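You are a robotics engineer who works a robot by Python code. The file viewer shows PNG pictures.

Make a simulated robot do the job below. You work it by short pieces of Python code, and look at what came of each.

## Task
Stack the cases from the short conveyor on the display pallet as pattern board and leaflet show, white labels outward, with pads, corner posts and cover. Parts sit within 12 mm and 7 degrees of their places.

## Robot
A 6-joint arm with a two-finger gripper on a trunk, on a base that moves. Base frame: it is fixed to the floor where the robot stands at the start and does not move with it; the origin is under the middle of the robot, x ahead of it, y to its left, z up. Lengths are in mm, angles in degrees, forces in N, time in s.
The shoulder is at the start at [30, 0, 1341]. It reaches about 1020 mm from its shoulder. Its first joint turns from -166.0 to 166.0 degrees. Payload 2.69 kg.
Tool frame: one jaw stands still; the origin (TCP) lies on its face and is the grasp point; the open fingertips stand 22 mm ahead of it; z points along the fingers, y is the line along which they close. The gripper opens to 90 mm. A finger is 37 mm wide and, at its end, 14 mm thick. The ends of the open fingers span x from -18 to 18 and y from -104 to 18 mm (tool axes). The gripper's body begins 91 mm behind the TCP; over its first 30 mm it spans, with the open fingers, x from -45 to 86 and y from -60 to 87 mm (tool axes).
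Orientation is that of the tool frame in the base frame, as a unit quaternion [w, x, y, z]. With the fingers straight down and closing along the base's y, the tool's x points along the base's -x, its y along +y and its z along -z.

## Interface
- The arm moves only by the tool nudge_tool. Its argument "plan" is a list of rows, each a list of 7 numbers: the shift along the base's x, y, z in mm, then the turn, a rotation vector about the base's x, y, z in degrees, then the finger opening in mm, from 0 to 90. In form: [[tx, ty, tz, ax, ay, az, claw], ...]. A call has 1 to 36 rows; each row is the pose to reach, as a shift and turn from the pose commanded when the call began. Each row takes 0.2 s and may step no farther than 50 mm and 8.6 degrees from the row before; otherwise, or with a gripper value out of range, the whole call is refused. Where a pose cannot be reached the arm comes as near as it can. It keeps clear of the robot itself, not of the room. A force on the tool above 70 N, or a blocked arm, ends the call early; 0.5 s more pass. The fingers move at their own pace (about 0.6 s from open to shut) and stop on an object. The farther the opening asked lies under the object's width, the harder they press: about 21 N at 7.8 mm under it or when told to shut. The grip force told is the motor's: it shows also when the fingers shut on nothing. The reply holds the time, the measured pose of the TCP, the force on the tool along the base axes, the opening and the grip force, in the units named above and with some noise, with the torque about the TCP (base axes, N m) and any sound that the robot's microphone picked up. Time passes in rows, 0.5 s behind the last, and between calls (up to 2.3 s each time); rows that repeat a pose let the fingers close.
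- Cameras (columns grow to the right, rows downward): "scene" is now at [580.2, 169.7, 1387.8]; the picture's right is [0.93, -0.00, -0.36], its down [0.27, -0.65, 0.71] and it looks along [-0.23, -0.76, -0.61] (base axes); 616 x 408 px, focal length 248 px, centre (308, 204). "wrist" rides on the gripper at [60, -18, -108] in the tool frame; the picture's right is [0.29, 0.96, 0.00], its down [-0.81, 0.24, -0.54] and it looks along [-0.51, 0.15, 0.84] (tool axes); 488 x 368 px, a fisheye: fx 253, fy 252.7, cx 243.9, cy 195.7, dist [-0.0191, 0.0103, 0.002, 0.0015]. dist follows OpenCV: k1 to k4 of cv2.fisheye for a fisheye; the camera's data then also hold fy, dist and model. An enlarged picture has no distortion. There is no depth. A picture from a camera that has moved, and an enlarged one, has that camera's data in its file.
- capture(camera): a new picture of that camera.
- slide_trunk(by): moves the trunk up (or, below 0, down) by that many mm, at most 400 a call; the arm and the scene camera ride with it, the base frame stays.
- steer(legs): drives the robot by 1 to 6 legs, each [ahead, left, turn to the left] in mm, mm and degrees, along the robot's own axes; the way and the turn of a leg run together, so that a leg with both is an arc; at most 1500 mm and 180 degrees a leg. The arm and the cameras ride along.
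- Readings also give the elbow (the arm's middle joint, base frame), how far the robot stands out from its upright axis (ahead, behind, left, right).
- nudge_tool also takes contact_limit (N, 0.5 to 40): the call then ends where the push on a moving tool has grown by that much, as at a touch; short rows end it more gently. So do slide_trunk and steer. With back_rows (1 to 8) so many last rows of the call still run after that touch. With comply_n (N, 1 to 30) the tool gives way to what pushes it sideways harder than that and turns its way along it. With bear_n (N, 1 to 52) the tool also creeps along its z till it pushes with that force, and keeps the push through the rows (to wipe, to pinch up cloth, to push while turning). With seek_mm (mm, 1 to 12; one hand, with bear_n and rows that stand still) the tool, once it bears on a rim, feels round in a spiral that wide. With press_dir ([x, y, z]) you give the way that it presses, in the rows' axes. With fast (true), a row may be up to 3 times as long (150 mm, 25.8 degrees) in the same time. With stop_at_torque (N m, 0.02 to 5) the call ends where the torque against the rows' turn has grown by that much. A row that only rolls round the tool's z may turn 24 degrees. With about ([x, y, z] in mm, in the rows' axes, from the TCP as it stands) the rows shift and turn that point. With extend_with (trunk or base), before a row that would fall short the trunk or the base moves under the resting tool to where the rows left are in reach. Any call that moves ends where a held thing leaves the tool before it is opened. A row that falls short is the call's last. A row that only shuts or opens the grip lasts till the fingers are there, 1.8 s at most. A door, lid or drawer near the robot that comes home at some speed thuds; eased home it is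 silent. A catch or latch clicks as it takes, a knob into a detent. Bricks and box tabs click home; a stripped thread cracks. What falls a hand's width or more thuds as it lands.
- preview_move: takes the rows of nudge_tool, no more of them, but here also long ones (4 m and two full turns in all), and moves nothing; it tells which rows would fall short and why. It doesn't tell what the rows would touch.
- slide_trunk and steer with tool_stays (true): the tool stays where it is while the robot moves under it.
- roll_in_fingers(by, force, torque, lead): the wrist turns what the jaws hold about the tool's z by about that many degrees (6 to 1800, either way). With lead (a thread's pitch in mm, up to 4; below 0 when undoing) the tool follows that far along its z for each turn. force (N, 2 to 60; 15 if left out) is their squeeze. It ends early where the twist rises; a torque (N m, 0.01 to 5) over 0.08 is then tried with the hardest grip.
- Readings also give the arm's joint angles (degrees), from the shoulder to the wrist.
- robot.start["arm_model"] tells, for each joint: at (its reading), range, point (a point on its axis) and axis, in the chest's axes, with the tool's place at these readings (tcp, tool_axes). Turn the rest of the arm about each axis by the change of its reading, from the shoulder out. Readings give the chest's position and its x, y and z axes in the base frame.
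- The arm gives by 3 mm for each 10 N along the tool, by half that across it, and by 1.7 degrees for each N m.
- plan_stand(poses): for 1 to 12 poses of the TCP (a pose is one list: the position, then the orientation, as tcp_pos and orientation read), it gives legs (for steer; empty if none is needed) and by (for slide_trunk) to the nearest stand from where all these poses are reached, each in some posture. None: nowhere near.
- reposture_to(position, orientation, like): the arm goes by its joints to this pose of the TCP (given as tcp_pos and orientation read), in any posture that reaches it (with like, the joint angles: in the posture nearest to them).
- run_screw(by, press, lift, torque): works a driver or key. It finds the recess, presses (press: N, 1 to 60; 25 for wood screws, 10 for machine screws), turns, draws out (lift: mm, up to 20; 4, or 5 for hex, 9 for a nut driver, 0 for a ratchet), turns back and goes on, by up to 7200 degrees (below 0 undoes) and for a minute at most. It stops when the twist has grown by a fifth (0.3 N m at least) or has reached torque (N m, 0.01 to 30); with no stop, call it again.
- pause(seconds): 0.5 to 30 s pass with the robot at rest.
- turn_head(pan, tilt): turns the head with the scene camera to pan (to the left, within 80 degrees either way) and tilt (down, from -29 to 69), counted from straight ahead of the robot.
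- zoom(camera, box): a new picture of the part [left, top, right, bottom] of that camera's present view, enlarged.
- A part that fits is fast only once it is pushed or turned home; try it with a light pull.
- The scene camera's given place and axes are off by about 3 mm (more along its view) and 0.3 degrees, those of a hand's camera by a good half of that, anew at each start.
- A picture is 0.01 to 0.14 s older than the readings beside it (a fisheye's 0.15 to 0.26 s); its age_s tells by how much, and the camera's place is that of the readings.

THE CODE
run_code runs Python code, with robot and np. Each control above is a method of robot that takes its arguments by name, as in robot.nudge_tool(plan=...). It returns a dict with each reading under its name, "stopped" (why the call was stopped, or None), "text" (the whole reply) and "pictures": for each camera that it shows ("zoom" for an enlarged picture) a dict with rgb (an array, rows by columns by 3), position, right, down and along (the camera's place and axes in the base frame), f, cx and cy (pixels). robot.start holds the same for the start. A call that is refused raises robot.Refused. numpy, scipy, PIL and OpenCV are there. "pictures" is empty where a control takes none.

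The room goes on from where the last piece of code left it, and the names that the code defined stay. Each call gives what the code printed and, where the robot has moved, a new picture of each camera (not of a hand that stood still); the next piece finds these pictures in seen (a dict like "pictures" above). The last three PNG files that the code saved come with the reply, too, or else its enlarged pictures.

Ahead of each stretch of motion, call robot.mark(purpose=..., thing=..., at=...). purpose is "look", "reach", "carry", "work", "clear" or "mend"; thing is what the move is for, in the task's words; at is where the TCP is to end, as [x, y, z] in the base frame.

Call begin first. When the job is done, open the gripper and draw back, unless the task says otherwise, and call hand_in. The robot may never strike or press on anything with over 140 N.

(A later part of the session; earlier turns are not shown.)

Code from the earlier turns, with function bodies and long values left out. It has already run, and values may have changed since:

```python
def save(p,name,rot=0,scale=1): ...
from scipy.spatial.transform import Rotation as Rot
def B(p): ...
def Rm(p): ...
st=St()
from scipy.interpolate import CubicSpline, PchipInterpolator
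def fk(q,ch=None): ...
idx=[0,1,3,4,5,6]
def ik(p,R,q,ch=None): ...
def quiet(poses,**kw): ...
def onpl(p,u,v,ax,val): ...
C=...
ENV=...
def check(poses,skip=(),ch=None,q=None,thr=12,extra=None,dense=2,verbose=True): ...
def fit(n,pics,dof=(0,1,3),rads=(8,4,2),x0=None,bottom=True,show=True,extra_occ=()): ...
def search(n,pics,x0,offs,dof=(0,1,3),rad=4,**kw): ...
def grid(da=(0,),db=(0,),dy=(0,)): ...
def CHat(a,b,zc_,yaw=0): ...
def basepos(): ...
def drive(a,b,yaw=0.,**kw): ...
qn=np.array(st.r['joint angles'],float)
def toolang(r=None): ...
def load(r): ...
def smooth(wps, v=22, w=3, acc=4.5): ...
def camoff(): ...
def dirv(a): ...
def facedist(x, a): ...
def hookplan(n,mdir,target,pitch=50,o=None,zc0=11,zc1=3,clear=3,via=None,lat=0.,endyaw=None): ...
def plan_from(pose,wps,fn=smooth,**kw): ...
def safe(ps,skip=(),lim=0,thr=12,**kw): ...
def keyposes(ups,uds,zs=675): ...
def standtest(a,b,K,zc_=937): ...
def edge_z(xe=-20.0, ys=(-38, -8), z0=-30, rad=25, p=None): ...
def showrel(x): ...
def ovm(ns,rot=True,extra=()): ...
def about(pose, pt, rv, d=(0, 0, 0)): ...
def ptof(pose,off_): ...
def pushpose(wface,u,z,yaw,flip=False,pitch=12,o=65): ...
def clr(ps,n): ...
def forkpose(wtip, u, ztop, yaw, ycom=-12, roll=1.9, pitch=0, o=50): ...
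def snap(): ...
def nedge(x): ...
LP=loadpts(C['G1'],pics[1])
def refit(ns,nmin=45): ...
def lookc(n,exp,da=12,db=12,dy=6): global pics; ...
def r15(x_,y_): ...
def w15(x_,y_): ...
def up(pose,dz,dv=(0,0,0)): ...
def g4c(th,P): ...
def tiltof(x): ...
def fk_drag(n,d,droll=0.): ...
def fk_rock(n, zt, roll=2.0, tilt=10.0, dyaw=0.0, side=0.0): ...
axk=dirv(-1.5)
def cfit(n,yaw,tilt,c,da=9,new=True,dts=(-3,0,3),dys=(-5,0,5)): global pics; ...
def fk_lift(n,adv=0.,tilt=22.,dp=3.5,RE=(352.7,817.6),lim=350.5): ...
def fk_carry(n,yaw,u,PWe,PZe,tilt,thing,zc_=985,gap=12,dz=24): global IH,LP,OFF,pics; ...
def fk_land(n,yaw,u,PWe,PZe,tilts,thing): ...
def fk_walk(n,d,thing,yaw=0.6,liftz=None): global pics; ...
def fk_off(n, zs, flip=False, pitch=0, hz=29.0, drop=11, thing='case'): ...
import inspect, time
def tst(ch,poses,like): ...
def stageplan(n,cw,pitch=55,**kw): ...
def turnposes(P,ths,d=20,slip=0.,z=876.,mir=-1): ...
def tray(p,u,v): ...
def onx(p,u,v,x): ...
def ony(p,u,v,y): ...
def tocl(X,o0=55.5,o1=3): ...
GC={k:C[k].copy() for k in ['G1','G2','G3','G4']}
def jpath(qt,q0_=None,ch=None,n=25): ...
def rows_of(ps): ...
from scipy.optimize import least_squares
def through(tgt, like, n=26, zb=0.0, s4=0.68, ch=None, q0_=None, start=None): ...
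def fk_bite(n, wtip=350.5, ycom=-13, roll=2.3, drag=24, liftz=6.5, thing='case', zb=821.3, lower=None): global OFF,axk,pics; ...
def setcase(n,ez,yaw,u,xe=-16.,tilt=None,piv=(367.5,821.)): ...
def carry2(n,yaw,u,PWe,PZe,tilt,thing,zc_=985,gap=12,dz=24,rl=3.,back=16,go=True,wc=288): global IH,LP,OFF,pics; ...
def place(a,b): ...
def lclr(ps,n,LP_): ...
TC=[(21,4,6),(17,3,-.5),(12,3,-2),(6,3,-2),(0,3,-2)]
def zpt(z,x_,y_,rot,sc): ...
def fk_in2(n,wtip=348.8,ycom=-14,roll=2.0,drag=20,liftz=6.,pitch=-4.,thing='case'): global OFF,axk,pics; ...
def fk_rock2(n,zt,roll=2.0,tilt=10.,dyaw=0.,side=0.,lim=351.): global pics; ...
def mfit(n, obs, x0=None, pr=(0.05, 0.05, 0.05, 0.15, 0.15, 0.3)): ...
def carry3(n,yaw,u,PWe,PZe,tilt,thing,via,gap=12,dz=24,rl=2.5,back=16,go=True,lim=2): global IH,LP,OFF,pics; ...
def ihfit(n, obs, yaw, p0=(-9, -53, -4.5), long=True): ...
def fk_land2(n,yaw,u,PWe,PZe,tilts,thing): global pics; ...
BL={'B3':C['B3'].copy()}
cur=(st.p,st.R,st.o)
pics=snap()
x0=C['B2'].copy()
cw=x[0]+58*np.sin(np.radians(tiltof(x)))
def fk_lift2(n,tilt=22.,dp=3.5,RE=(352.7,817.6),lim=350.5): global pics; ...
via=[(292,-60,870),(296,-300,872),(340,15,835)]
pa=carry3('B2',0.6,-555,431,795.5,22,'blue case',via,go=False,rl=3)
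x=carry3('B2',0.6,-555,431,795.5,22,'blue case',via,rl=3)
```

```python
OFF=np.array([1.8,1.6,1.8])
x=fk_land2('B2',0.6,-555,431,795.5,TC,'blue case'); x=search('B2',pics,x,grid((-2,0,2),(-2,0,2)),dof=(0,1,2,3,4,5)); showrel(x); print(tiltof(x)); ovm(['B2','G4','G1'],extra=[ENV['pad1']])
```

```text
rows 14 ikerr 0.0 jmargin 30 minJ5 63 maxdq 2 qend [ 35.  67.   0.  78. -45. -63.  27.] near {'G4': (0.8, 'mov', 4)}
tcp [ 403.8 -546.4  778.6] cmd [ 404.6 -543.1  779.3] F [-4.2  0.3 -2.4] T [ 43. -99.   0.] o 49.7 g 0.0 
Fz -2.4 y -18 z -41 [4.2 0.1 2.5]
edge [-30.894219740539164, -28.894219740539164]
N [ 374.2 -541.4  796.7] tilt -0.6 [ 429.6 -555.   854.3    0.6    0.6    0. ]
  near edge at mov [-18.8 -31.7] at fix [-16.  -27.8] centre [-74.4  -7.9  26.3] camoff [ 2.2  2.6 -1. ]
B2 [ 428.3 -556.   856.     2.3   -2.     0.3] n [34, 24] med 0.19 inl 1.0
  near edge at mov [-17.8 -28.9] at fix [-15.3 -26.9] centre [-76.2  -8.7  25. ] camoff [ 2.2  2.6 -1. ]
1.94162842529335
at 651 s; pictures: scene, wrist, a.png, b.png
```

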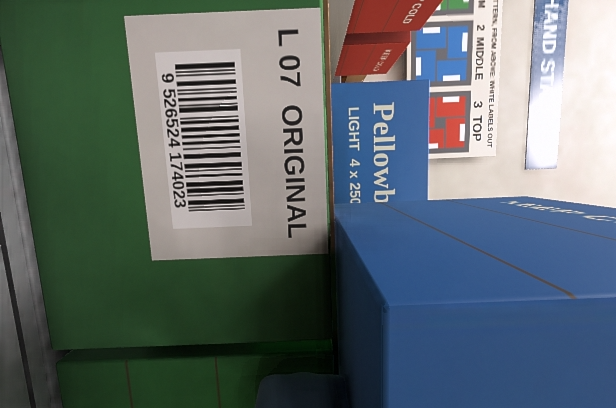

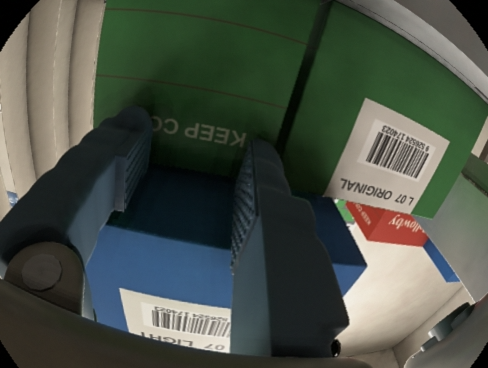

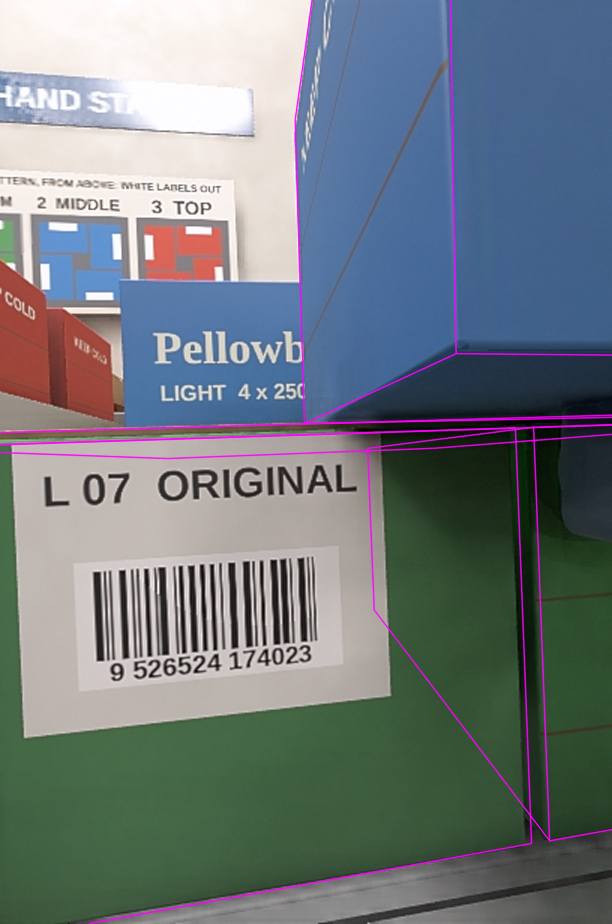

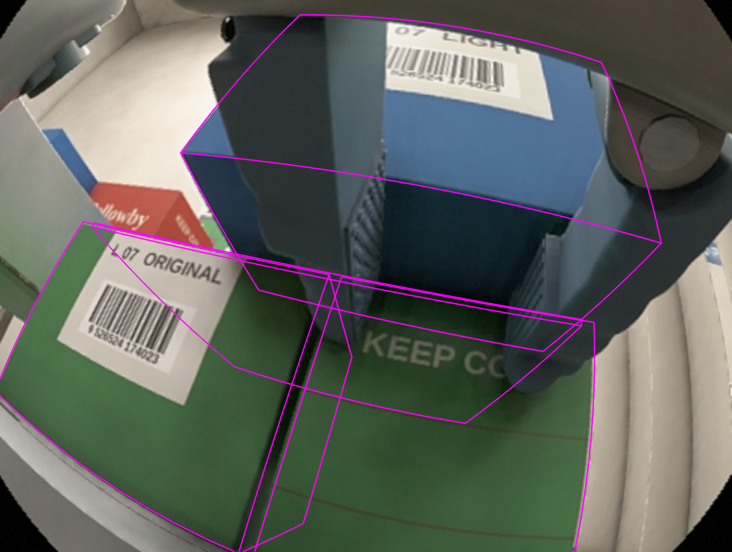

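```python
def fk_walk2(n,d,thing,zs,yaw=0.6,lift=4.5,side=0.):
    global pics
    x=C[n].copy(); e=nedge(x)(7); cur=(st.p,st.R,st.o); axp=dirv(yaw); ta=toolang(); N0=ptof(cur,[e[0],7,e[2]]); co=camoff(); hd=facedist(x,180)[0]
    w1=about(cur,N0,[0,-ta[1],0],[-1,0,np.clip(zs+1+co[2]-N0[2],-1,3)*.7]); w2=up(w1,0,-axp*d+dirv(90)*side)
    w3=up(w2,zs+1+co[2]+lift+1-ptof(w2,[-15.4,7,22])[2]); w4=up(w3,0,axp*(d+0.5))
    robot.mark(purpose='work',thing='walk the '+thing+' onto the stack',at=list(map(float,w4[0])))
    r=quiet(smooth([w1,w2],v=10,w=2.5,acc=4)); pics=snap(); ez=edge_z(z0=e[2]+d*.7,xe=-17.5,rad=18); print(load(r),ez,'expected',e[2]+d)
    assert max(ez)>e[2]+d*.5
    pb=smooth([w3],v=7,w=2.5,acc=5); pc=plan_from(pb[-1],[w4],v=10,acc=4)
    r=quiet(pb+[pb[-1]]+pc); print(load(r),toolang())
    pics=snap(); ez=edge_z(z0=e[2]+d*.7,xe=-17.5,rad=18); x=setcase(n,ez[1]+(ez[1]-ez[0])/2,x[3],x[1],xe=-17.,tilt=-2. if hd<60 else -1.4)
    return x
x=fk_walk2('B2',27,'blue case',795.5); x=search('B2',pics,x,grid((-2,0,2),(-2,0,2),(-3,0,3)),dof=(0,1,2,3,4,5)); showrel(x); print(tiltof(x)); ovm(['B2','G4','G1'],extra=[ENV['pad1']])
```

```text
tcp [ 376.1 -544.4  780.3] cmd [ 376.7 -543.4  779.8] F [ 1.7 -0.4 -1.9] T [19. 11. 60.] o 49.7 g 0.0 
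Fz -1.9 y -10 z 6 [-3.7918549770603924, -0.5418549770603924] expected 0.05814502293960899
tcp [ 403.4 -546.   784.5] cmd [ 404.2 -543.1  785.3] F [-1.2  0.2 -5.6] T [ -1. 144.  20.] o 49.7 g 0.1 
Fz -5.6 y 0 z 26 [4.4 0.5 2.5]
N [ 401.2 -538.6  802.3] tilt -2.0 [ 458.6 -556.   858.6    2.3    2.     0. ]
  near edge at mov [-19.8  -2.9] at fix [-17.   -0.8] centre [-74.6 -12.   54.6] camoff [1.7 1.7 0.3]
B2 [ 457.9 -556.3  857.8    1.2    2.3    0.3] n [43, 30] med 0.2 inl 1.0
  near edge at mov [-19.   -4.9] at fix [-16.6  -1.5] centre [-73.8 -12.3  53.9] camoff [1.7 1.7 0.3]
-2.3504027885800673
at 655 s; pictures: scene, wrist, a.png, b.png
```

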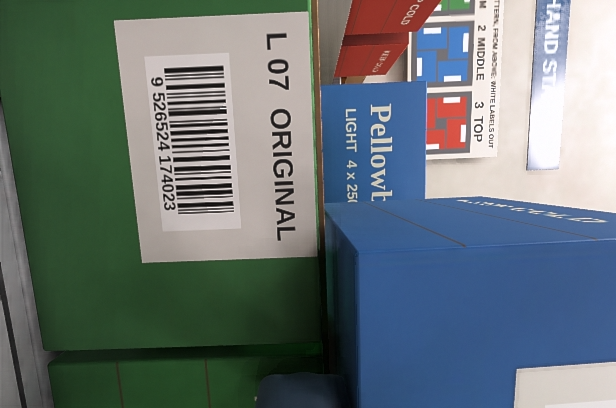

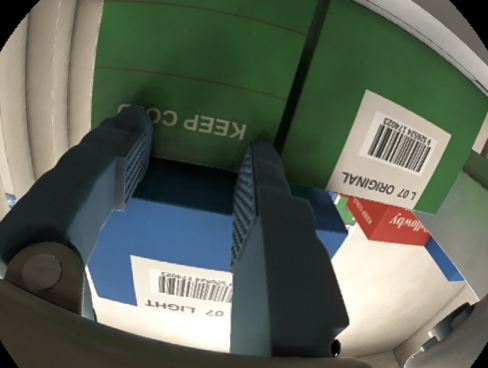

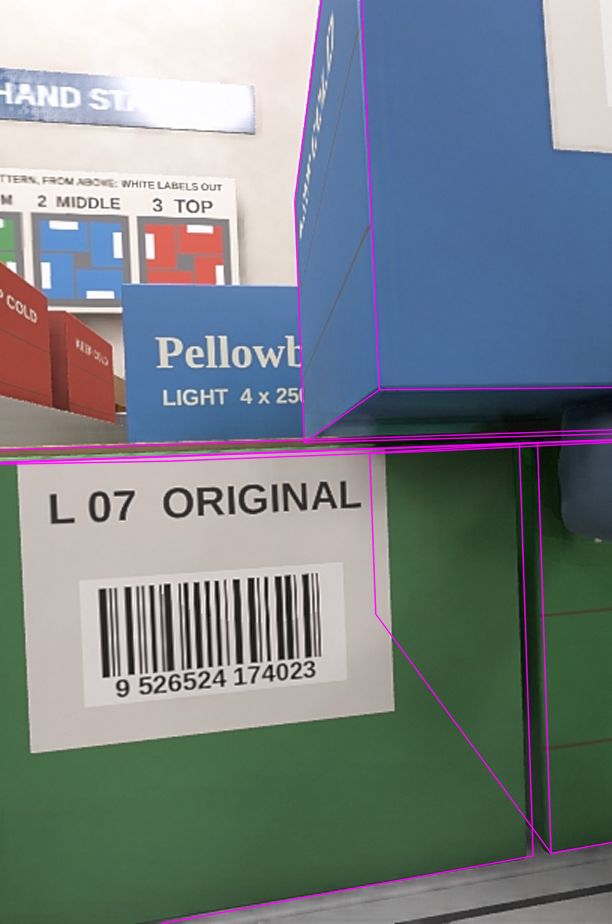

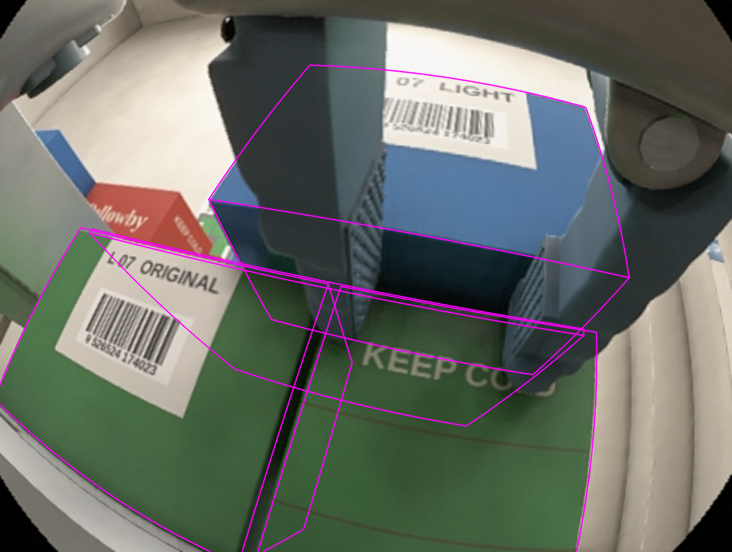

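```python
OFF=np.array([1.8,1.2,0.])
nf,y0=fk_off('B2',795.5,pitch=0,hz=32.,drop=10,thing='blue case')
pics=snap(); OFF=camoff(); search('B2',pics,C['B2'],grid((-3,0,3),(-3,0,3)),dof=(0,1,2,3)); print(OFF)
x=C['B2']; nf=x[:3]+dirv(180+x[3])*54.5
wp=[pushpose(nf[0],nf[1],827.5,x[3],pitch=0),pushpose(433,-555.5,827.5,0.8,pitch=0)]
pa=smooth(wp,v=8,w=1.5,acc=3); safe(pa,skip=('B2',),thr=20,lim=3)
robot.mark(purpose='work',thing='push the blue case to the front right',at=list(map(float,wp[-1][0]))); r=quiet(pa+[pa[-1]])
pics=snap(); C['B2'][:4]=[486,-556,854,0.6]; search('B2',pics,C['B2'],grid((-3,0,3),(-3,0,3)),dof=(0,1,2,3))
for k in ('G1','G4'): print(fit(k,pics,dof=(0,1,2,3),rads=(4,2),show=False)); C[k]=GC[k].copy()
ovm(['B2','G4','G1'],extra=[ENV['pad1']])
```

```text
tcp [ 368.4 -522.9  826.7] cmd [ 368.1 -523.4  827.5] F [ 0.  -0.7  0.4] T [22. -3. 40.] o 64.9 g 0.0 
B2 [ 453.4 -556.1  853.6    1.1    0.     0. ] n [47, 32] med 0.19 inl 0.86
[ 1.4  0.8 -0.1]
rows 8 ikerr 0.0 jmargin 49 minJ5 62 maxdq 1 qend [ 34.  61.   0.  81. -48. -62.  27.] near {'pad1': (14.0, 'mov', 7), 'G1': (17.2, 'fix', 7), 'G4': (17.2, 'mov', 6)}
tcp [ 408.6 -521.8  827.6] cmd [ 408.9 -521.7  827.4] F [-2.9  0.8  0.8] T [ -88.  -26. -160.] o 64.9 g 0.1 
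B2 [ 487.6 -556.6  854.9    0.9    0.     0. ] n [61, 20] med 0.17 inl 0.99
[ 487.1 -441.7  732.6   -0.9    0.     0. ]
[ 517.1 -584.6  734.6   88.6    0.     0. ]
at 660 s; pictures: scene, wrist, a.png, b.png
```

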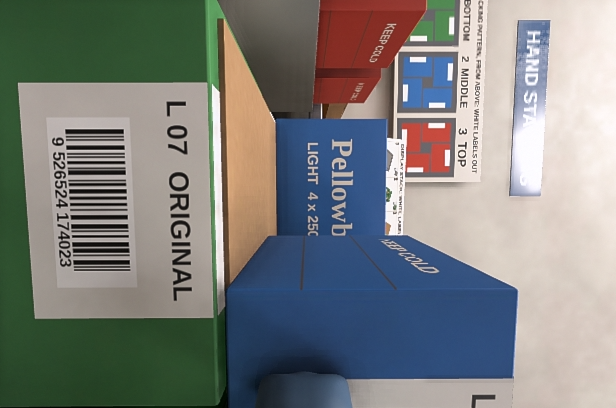

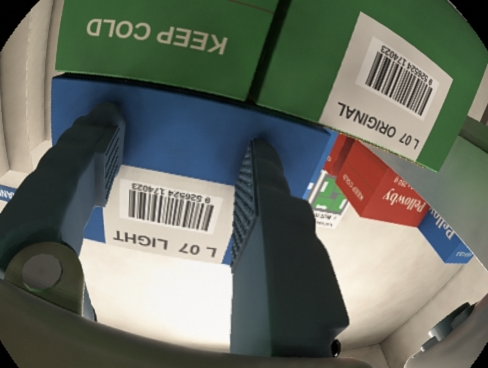

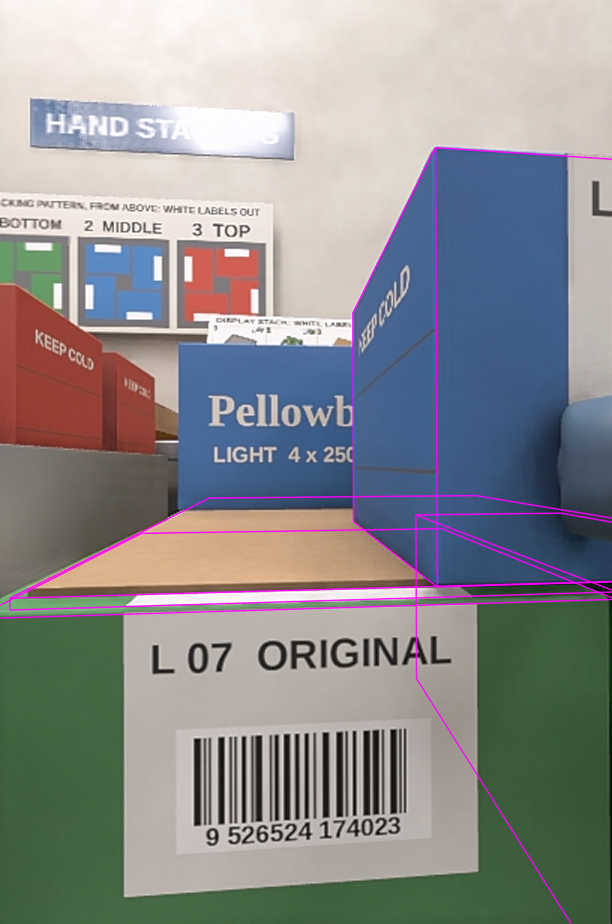

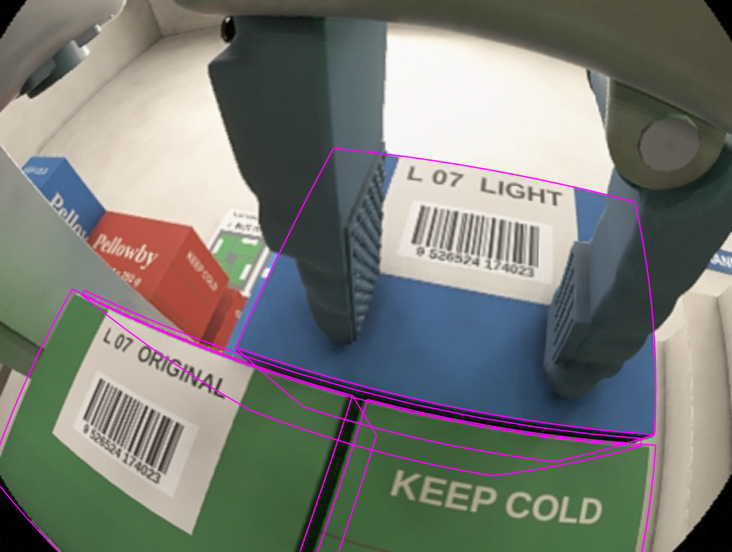

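```python
BL['B2']=C['B2'].copy(); C['B2'][2]=853.8
z3=robot.zoom(camera='scene',box=[190,0,290,100])['pictures']['zoom']; save(z3,'z2.png',rot=90,scale=1.5)
z4=robot.zoom(camera='scene',box=[190,220,290,320])['pictures']['zoom']; save(z4,'z1.png',rot=90,scale=1.5)
```

```text
at 660 s; pictures: z2.png, z1.png
```

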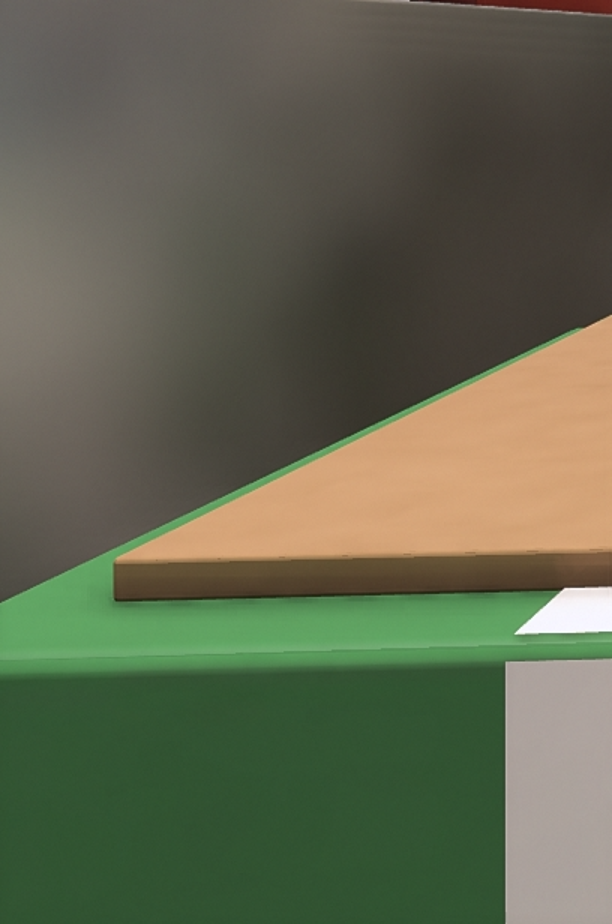

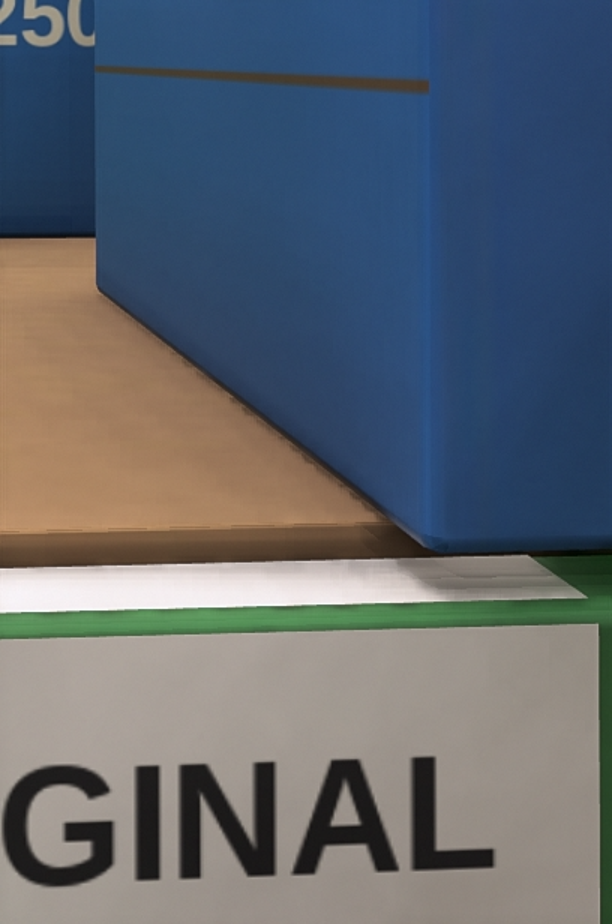

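```python
for zt in (791,792,793):
    f=lambda z,x_,y_:onpl(z,*zpt(z,x_,y_,90,1.5),2,zt).round(1)
    print(zt,'pad',f(z3,114,601),f(z3,540,590),f(z4,10,568),f(z4,400,557),'| green flat edge',f(z3,114,655),f(z4,10,621),'label',f(z3,515,633),f(z4,588,597))
print('pad top edge on 3 mm higher',onpl(z3,*zpt(z3,114,561,90,1.5),2,795).round(1),onpl(z3,*zpt(z3,610,315,90,1.5),2,795).round(1))
```

```text
791 pad [ 450.6 -360.1  791. ] [ 450.7 -390.   791. ] [ 451.3 -450.4  791. ] [ 451.7 -481.   791. ] | green flat edge [ 440.3 -366.9  791. ] [ 440.6 -449.   791. ] label [ 442.3 -391.6  791. ] [ 442.3 -491.1  791. ]
792 pad [ 447.6 -362.   792. ] [ 447.8 -391.1  792. ] [ 448.4 -450.   792. ] [ 448.7 -479.9  792. ] | green flat edge [ 437.6 -368.6  792. ] [ 437.9 -448.6  792. ] label [ 439.6 -392.7  792. ] [ 439.6 -489.7  792. ]
793 pad [ 444.7 -363.9  793. ] [ 444.9 -392.3  793. ] [ 445.4 -449.6  793. ] [ 445.8 -478.7  793. ] | green flat edge [ 435.  -370.3  793. ] [ 435.2 -448.3  793. ] label [ 436.9 -393.8  793. ] [ 436.9 -488.3  793. ]
pad top edge on 3 mm higher [ 447.  -362.4  795. ] [ 547.  -361.4  795. ]
at 660 s; pictures: none, as the robot has not moved
```

```python
ENV['pad1']=(np.array([577.8,-498,794,0.6,0,0]),np.array([270.,270.,3.])); C['B4'][2]=876.7
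def through2(tgt,like,via=(),n=26,ch=None,q0_=None,start=None,d0=.14,d1=.09,sc=None):
    q0_=qn if q0_ is None else q0_; p0,R0_,o0=start or (st.p,st.R,st.o)
    qt,e=ik(tgt[0],tgt[1],like,ch); assert e<1
    pf,Rf=fk(q0_,ch); dp=p0-pf; dR=(R0_*Rot.from_matrix(Rf).inv()).as_rotvec()
    W=np.array([pf]+[B(v) for v in via]+[tgt[0]]); L=np.r_[0,np.cumsum(np.linalg.norm(np.diff(W,axis=0),axis=1))]; fp=PchipInterpolator(L/L[-1],W)
    wt=np.minimum(1,np.minimum(np.arange(n)+.5,n-np.arange(n)-.5)/4.); S=np.cumsum(wt)/wt.sum(); out=[]; Q=[]; x=q0_[[0,1,3]].copy()
    sc=sc or q0_[5]/(q0_[5]-qt[5]); i=np.argmin(np.abs((S[1:]+S[:-1])/2-sc)); sc=(S[i]+S[i+1])/2; f5=PchipInterpolator([0,sc,1],[q0_[5],0,qt[5]])
    for s_ in S:
        a=np.clip(s_/max(sc-d0,.05),0,1); a=a*a*(3-2*a); b=np.clip((s_-sc-d1)/(1-sc-d1),0,1); b=b*b*(2-b)
        j4=q0_[4]*(1-a)+qt[4]*b; j5=float(f5(min(s_,1)))
        r0=q0_[6]+q0_[4]*np.cos(np.radians(q0_[5])); r1=qt[6]+qt[4]*np.cos(np.radians(qt[5])); j6=r0+(r1-r0)*s_-j4*np.cos(np.radians(j5))
        pt=fp(min(s_,1)); mk=lambda x:np.array([x[0],x[1],0,x[2],j4,j5,j6])
        x=least_squares(lambda x:fk(mk(x),ch)[0]-pt,x).x; q=mk(x); p,R=fk(q,ch); Q.append(q)
        out.append((p+dp*(1-s_),Rot.from_rotvec(dR*(1-s_))*Rot.from_matrix(R),o0+(tgt[2]-o0)*s_))
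    out[-1]=tgt; return out,np.array(Q)
def showrows(pa,Q):
    prev=(st.p,st.R)
    for (p,R,o),q in zip(pa,Q):
        print(q[idx].round().astype(int),Rm(p).round(),round(np.linalg.norm(p-prev[0])),round(np.degrees((R*prev[1].inv()).magnitude()),1)); prev=(p,R)
app,mv=hookplan('B4',180,[376,15],pitch=42,zc0=7,zc1=3,clear=5)
for dw in (80,90,100):
    ch=CHat(-384+dw,-192,937); print(dw,tst(ch,{'hov':app[0],'hk':app[1],'end':mv[-1],'end55':hookplan('B4',180,[376,15],pitch=55)[1][-1]},[[-10,50,0,40,0,30,0]])); standtest(-384+dw,-192,keyposes([15,40],[(-411,431)],zs=796))
hov=up(app[0],4,[-92,0,0])
pa,Q=through2(hov,[-12,55,0,45,-10,35,12],via=[(345,-505,850),(335,-330,960),(430,-130,1010)],n=26); showrows(pa,Q); check(pa,thr=30)
```

```text
80 hov:[-12, 65, 21, -9, 47, 12] hk:[-12, 63, 30, -10, 40, 14] end:[-22, 34, 85, -45, 21, 57] end55:[-21, 38, 72, -18, 38, 30]
(-304, -192) in15:17/J3/-90/e130 pk15:4/J5/-111/e110 in40:19/J3/-89/e128 pk40:5/J5/-110/e107 dl-411:4/J5/-111/e107 dl0-411:29/J3/-83/e118 rt-411:16/J3/-93/e131 ps-411:33/J3/-54/e114
90 hov:[-12, 60, 32, -10, 42, 13] hk:[-12, 59, 37, -11, 37, 15] end:[-23, 33, 87, -47, 21, 60] end55:[-21, 37, 74, -18, 37, 31]
(-294, -192) in15:16/J3/-91/e131 pk15:3/J5/-112/e111 in40:18/J3/-89/e129 pk40:4/J5/-111/e109 dl-411:3/J5/-112/e109 dl0-411:28/J3/-84/e119 rt-411:15/J3/-94/e132 ps-411:32/J3/-55/e115
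100 hov:[-12, 56, 38, -11, 39, 15] hk:[-12, 56, 43, -12, 34, 16] end:[-23, 32, 89, -50, 21, 62] end55:[-22, 36, 77, -19, 36, 32]
(-284, -192) in15:14/J3/-92/e133 pk15:2/J5/-113/e112 in40:17/J3/-90/e130 pk40:3/J5/-112/e110 dl-411:2/J5/-113/e110 dl0-411:26/J3/-85/e121 rt-411:14/J3/-95/e133 ps-411:30/J3/-56/e117
[ 35  60  82 -49 -62  28] [ 405. -521.  828.] 4 1.1
[ 35  57  86 -48 -61  29] [ 392. -519.  831.] 13 3.3
[ 35  53  92 -47 -58  31] [ 373. -515.  837.] 20 5.0
[ 34  48  99 -44 -54  32] [ 352. -507.  846.] 25 6.1
[ 32  43 105 -39 -49  31] [ 336. -493.  858.] 24 5.5
[ 30  38 109 -33 -44  29] [ 327. -472.  874.] 28 4.2
[ 26  33 112 -26 -40  25] [ 322. -446.  892.] 32 3.2
[ 22  30 114 -19 -35  21] [ 321. -417.  911.] 35 2.4
[ 18  26 115 -12 -30  16] [ 324. -387.  929.] 35 1.9
[ 15  24 114  -7 -26  12] [ 329. -358.  945.] 34 1.9
[ 12  23 113  -2 -21   8] [ 336. -332.  958.] 30 2.2
[ 10  22 111   0 -16   6] [ 345. -308.  967.] 27 2.5
[  7  22 108   0 -12   6] [ 355. -282.  977.] 29 2.8
[  5  22 105   0  -7   6] [ 366. -255.  986.] 31 2.9
[  3  23 101   0  -2   6] [ 378. -227.  994.] 31 2.9
[ 1 24 97  0  2  6] [ 391. -200. 1001.] 31 2.8
[-1 26 92  0  7  6] [ 406. -173. 1006.] 31 2.7
[-3 28 87  0 12  6] [ 421. -146. 1009.] 30 2.6
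[-5 31 81 -1 17  7] [ 436. -122. 1009.] 29 2.4
[-7 35 75 -2 21  8] [ 454. -100. 1008.] 29 2.1
[-8 39 67 -4 26 10] [ 475.  -79. 1006.] 29 1.7
[-10  44  58  -6  31  11] [ 498.  -60. 1001.] 30 1.3
[-11  49  49  -8  35  12] [519. -44. 997.] 27 1.0
[-12  53  42  -9  38  13] [535. -32. 992.] 20 0.7
[-12  56  37 -10  40  13] [544. -26. 989.] 12 0.6
[-12  57  35 -10  40  13] [547. -24. 988.] 4 0.2
rows 26 ikerr 0.0 jmargin 33 minJ5 2 maxdq 11 qend [-12.  57.   0.  35. -10.  40.  13.] near {'pad1': (17.5, 'mov', 0), 'G1': (17.5, 'fix', 0), 'B2': (0.3, 'mov', 0), 'B4': (23.8, 'fix', 25), 'G4': (17.0, 'mov', 0)}
at 660 s; pictures: none, as the robot has not moved
```

```python
hov=up(app[0],6,[-88,0,0])
pa,Q=through2(hov,[-12,55,0,45,-10,35,12],via=[(345,-505,850),(335,-330,960),(430,-130,1010)],n=22); c_=check(pa,thr=30); print(Q[:,5].round(), robot.preview_move(plan=rows_of(pa))['text'])
robot.mark(purpose='reach',thing='last blue case',at=list(map(float,app[1][0]))); r=quiet(pa); print(r['joint angles'])
bp=basepos(); r=drive(bp[0]+86,bp[1])
pics=snap(); OFF=camoff(); print(OFF); refit(['B4','R2'],nmin=20); ovm(['B4','R2','R3','R4'],rot=False)
```

```text
rows 22 ikerr 0.0 jmargin 30 minJ5 3 maxdq 11 qend [-12.  59.   0.  32. -10.  42.  13.] near {'pad1': (17.8, 'mov', 0), 'G1': (17.6, 'fix', 0), 'B2': (0.8, 'mov', 0), 'B4': (25.8, 'fix', 21), 'G4': (17.0, 'mov', 0)}
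[-62. -60. -56. -50. -44. -38. -32. -26. -20. -15.  -9.  -3.   3.   9.  14.  20.  26.  31.  36.  39.  41.  42.] every row is in reach
tcp [550.4 -24.4 990. ] cmd [551.4 -23.8 990.2] F [-0.1 -0.5 -0.3] T [-31.   8. -10.] o 54.7 g 0.1 
[-12.1, 57.0, 0.0, 34.8, -9.4, 40.8, 12.8]
base [-296.6 -185.9   -0.2] tcp [637.8 -22.6 989.1] F [ 0.3 -0.3  0.6] 
[ 1.   0.7 -1.2]
B4 [546.8 -53.4 -88.6] 47 |
at 667 s; pictures: scene, wrist, a.png, b.png
```

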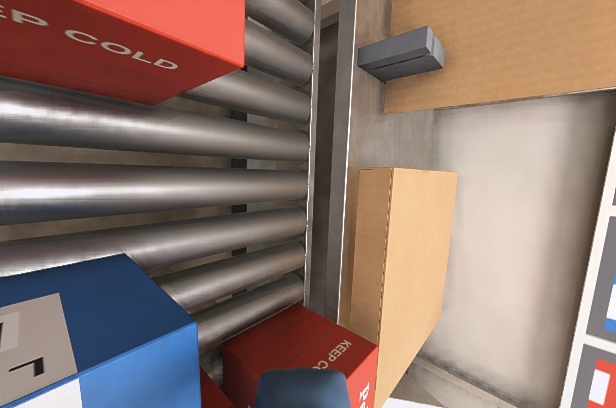

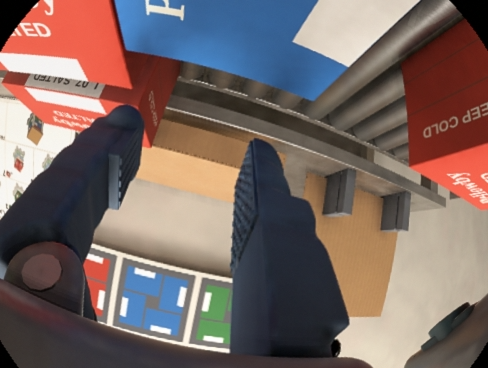

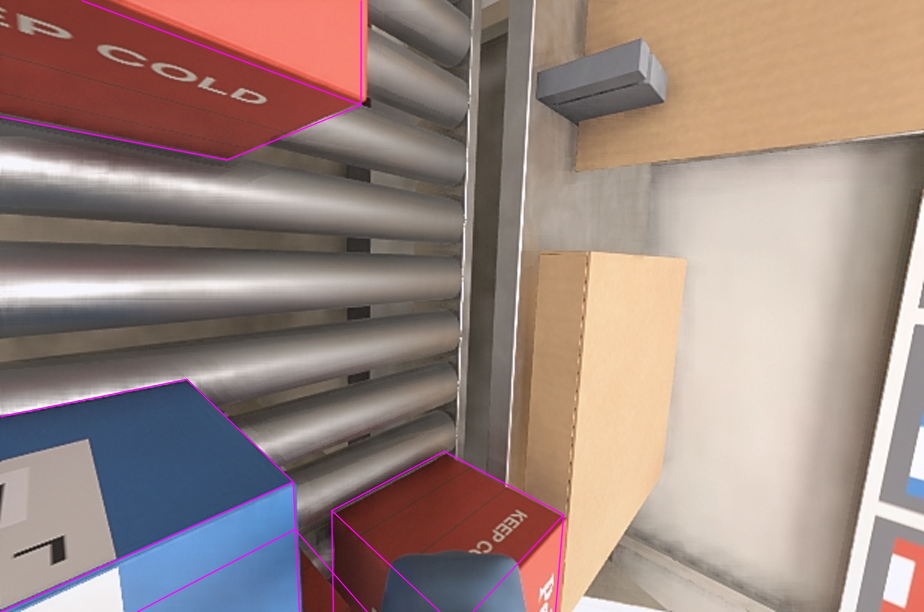

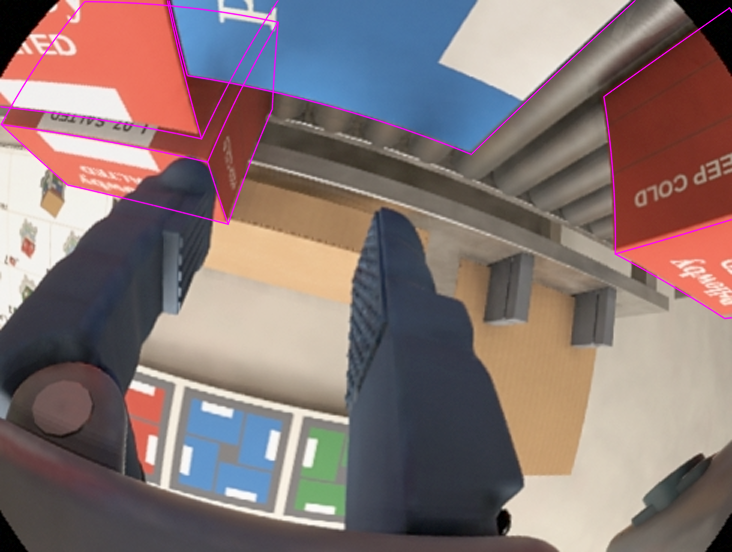

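```python
app,mv=hookplan('B4',180,[392,10],pitch=42,zc0=7,zc1=4,clear=4.5); mv2=hookplan('B4',180,[392,10],pitch=52,zc0=7,zc1=4,clear=4.5)[1]
app=[up(p,0,OFF*[1,1,0]) for p in app]; mv=[up(mv[0],0,OFF*[1,1,0]),up(mv2[1],0,OFF*[1,1,0])]
pb=smooth([app[1]],v=12,acc=4); pc=plan_from(pb[-1],mv,v=15,acc=3.5); safe(pb+pc,thr=20,skip=('B4',)); print(clr(pb+pc[:3],'B4'))
robot.mark(purpose='carry',thing='last blue case to the rail',at=list(map(float,pc[-1][0]))); r=quiet(pb+pc)
lookc('B4',[394,8,-90],da=8,db=16,dy=9); refit(['R2','R4','R1'],nmin=25); ovm(['R2','R4','B4','R3','R1'],rot=False)
```

```text
rows 23 ikerr 0.0 jmargin 30 minJ5 30 maxdq 5 qend [-20.  37.   0.  74. -20.  34.  32.] near {'R2': (14.8, 'mov', 6)}
[28, 24, 19, 13, 6, 5, 5, 3, -2, -4]
tcp [483.6  38.7 951.5] cmd [482.9  39.3 948.5] F [ 6.9 -0.9  5.4] T [  0. -36. 140.] o 54.3 g 0.0 
B4 [395.2   5.7 876.7 -88.2   0.    0. ] n [30, 12] med 0.08 inl 0.96
R2 [ 622.7 -192.2  180.9] 35 | R4 [596.3 193.5  -0.8] 66 | R1 [451.4 224.2 -89.8] 70 |
at 672 s; pictures: scene, wrist, a.png, b.png
```

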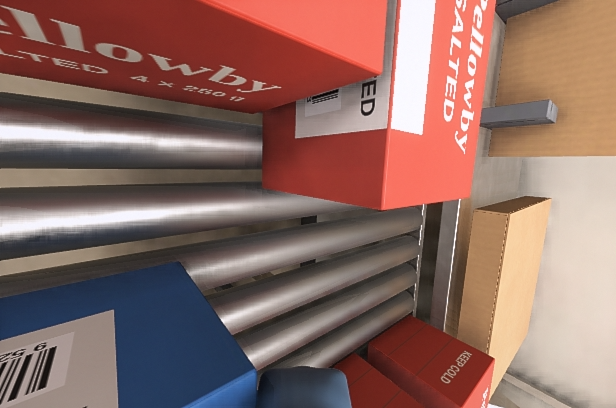

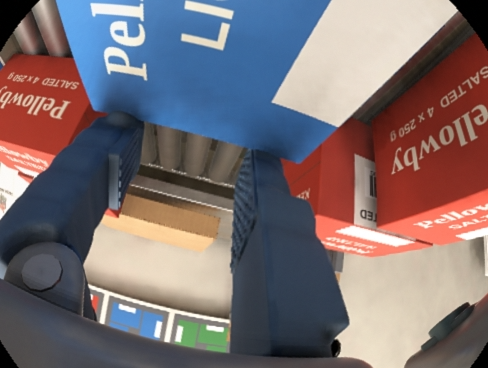

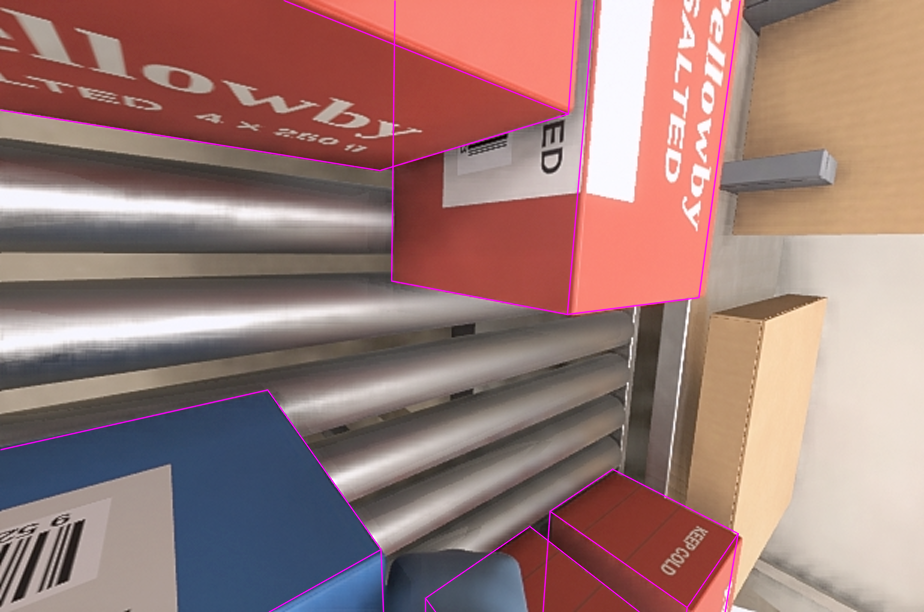

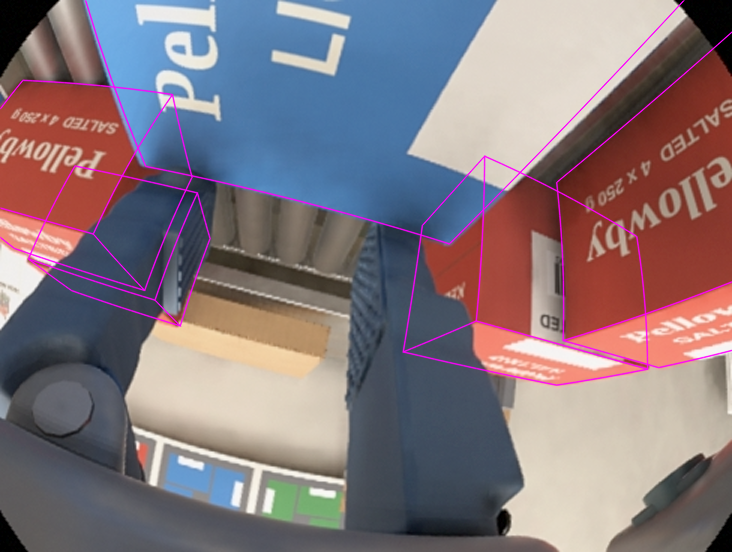

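```python
cur=(st.p,st.R,st.o); e=about(cur,ptof(cur,[17,-27,4]),[0,0,-0.8],[-20.5,7,0]); r=quiet(smooth([e],v=7,acc=3))
lookc('B4',[375,12,-89],da=4,db=8,dy=3); x=C['B4']
OFF=np.array([2.,0.3,-0.5]); pre=forkpose(281,x[1]-2,821-9,x[3]+90+2.8,ycom=-14,roll=2.0,pitch=-3)
pa,Q=through2(pre,[-25,55,0,130,20,-90,0],via=[(478,47,985),(400,42,1025),(285,34,975),(243,24,860)],n=26,sc=.42); showrows(pa,Q); c_=check(pa,thr=30); print(clr(pa,'B4'))
```

```text
tcp [463.4  44.9 951.3] cmd [462.8  46.1 948.5] F [ 5.5 -1.2  6.3] T [-58. -34. 210.] o 54.3 g 0.1 
B4 [375.2  13.1 876.7 -88.7   0.    0. ] n [28, 13] med 0.37 inl 0.91
[-22  34  78 -23  32  35] [465.  47. 951.] 3 0.4
[-21  34  78 -23  32  35] [471.  48. 958.] 9 1.3
[-21  34  77 -21  30  33] [478.  50. 969.] 13 2.0
[-20  33  77 -18  28  30] [480.  50. 982.] 13 2.6
[-20  31  80 -13  26  25] [470.  50. 995.] 17 2.9
[-19  27  85  -7  23  20] [ 450.   48. 1007.] 23 2.8
[-19  23  91  -3  19  15] [ 426.   46. 1016.] 25 2.5
[-19  19  96   0  15  12] [ 405.   45. 1020.] 22 2.2
[-20  17 101   0  11  11] [ 385.   44. 1019.] 19 2.0
[-20  14 106   0   7  10] [ 365.   42. 1015.] 21 2.0
[-21  12 112   0   2  10] [ 344.   41. 1007.] 22 1.9
[-21  10 117   0  -2   9] [323.  40. 998.] 22 1.9
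[-22   9 122   0  -8   8] [305.  38. 988.] 21 2.1
[-22   8 126   0 -14   8] [291.  36. 977.] 18 2.3
[-22   9 130   1 -20   6] [280.  34. 965.] 16 2.5
[-23  10 133   3 -27   4] [270.  32. 950.] 18 2.5
[-24  12 136   6 -34   1] [261.  30. 931.] 21 2.5
[-25  15 139   9 -42  -2] [253.  28. 911.] 22 2.7
[-27  19 141  12 -50  -4] [247.  26. 890.] 22 3.1
[-29  23 142  16 -59  -5] [244.  25. 870.] 21 3.6
[-31  29 142  19 -68  -4] [244.  24. 851.] 19 4.2
[-32  36 141  23 -78  -3] [246.  24. 832.] 19 5.1
[-33  43 139  26 -86   0] [251.  22. 815.] 17 5.3
[-34  48 136  28 -93   2] [256.  22. 803.] 13 4.5
[-34  51 134  29 -97   4] [259.  22. 796.] 8 3.0
[-34  52 134  30 -98   5] [260.  21. 794.] 3 1.1
rows 26 ikerr 0.0 jmargin 5 minJ5 2 maxdq 24 qend [-34.  52.   0. 134.  30. -98.   5.] near {'B4': (-8.8, 'mov', 15)}
[-2, 6, 19, 29, 32, 37, 45, 49, 49, 45, 38, 29, 20, 9, -1, -4, -2, -1, 7, 13, 16, 17, 16, 14, 13, 13]
at 674 s; pictures: scene, wrist
```

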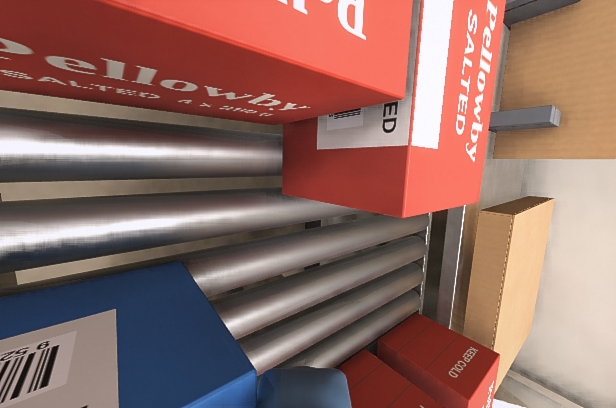

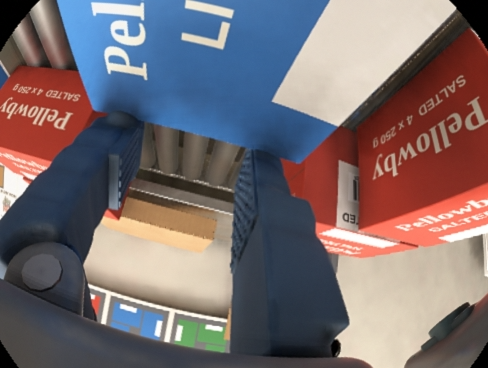

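```python
pa,Q=through2(pre,[-25,55,0,130,20,-90,0],via=[(478,47,985),(400,50,1028),(270,62,1003),(226,55,905),(238,32,825)],n=24,sc=.36,d0=.1,d1=.07); c_=check(pa,thr=30); print(clr(pa,'B4'),Q[:,5].round(),Q[:,3].max())
print(max(np.degrees((b[1]*a[1].inv()).magnitude()) for a,b in zip(pa[:-1],pa[1:])),robot.preview_move(plan=rows_of(pa))['text'])
```

```text
rows 24 ikerr 0.0 jmargin 4 minJ5 3 maxdq 23 qend [-34.  52.   0. 134.  30. -98.   5.] near {'B4': (-1.4, 'mov', 0)}
[-1, 8, 22, 31, 36, 46, 52, 52, 50, 46, 42, 36, 29, 16, 16, 18, 24, 28, 28, 26, 22, 17, 14, 13] [ 32.  31.  29.  26.  22.  17.  13.   8.   3.  -3.  -9. -15. -22. -29. -36. -44. -52. -60. -69. -78. -87. -93. -97. -98.] 143.43530313715405
5.322986731403937 every row is in reach
at 674 s; pictures: scene, wrist
```

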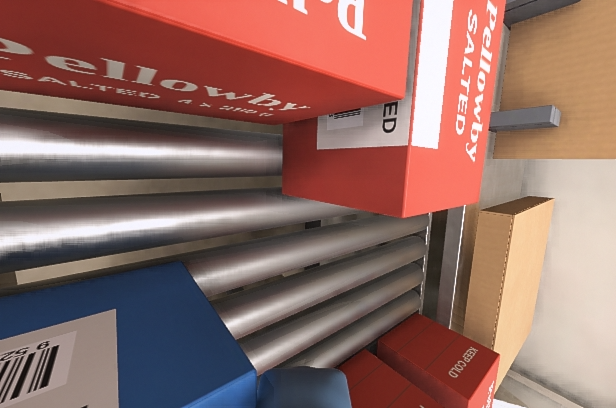

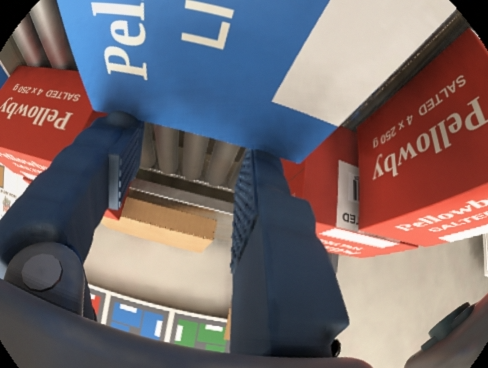

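```python
src=inspect.getsource(through2).replace("out.append((p+dp*(1-s_),Rot.from_rotvec(dR*(1-s_))*Rot.from_matrix(R)","k_=max(0,1-s_/(.7*sc)); out.append((p+dp*k_,Rot.from_rotvec(dR*k_)*Rot.from_matrix(R)"); exec(src); THROUGH_SRC=src
pa,Q=through2(pre,[-25,55,0,130,20,-90,0],via=[(478,47,985),(400,50,1028),(270,62,1003),(226,55,905),(238,32,825)],n=24,sc=.36,d0=.1,d1=.07); c_=check(pa,thr=30); assert min(clr(pa,'B4')[2:])>10
robot.mark(purpose='reach',thing='last blue case at the rail',at=list(map(float,pre[0]))); r=quiet(pa); print(r['joint angles'])
pics=snap(); OFF=camoff(); print(OFF); C['B4'][2]=879.6
search('B4',pics,C['B4'],grid((-6,-3,0,3,6),(-6,-3,0,3,6),(-2,0,2)),dof=(0,1,2,3)); ovm(['B4','R1'])
```

```text
rows 24 ikerr 0.0 jmargin 4 minJ5 3 maxdq 9 qend [-34.  52.   0. 134.  30. -98.   5.] near {'B4': (-1.4, 'mov', 0)}
tcp [259.9  21.5 794.9] cmd [259.9  21.4 793.5] F [ 0.6  0.1 -0.2] T [-25.  16. -30.] o 49.9 g 0.1 
[-33.8, 51.4, 0.0, 134.6, 29.6, -98.1, 5.1]
[ 2.2  0.2 -1.5]
B4 [376.5  13.8 880.7 -89.8   0.    0. ] n [64, 2] med 0.3 inl 0.94
at 680 s; pictures: scene, wrist, a.png, b.png
```

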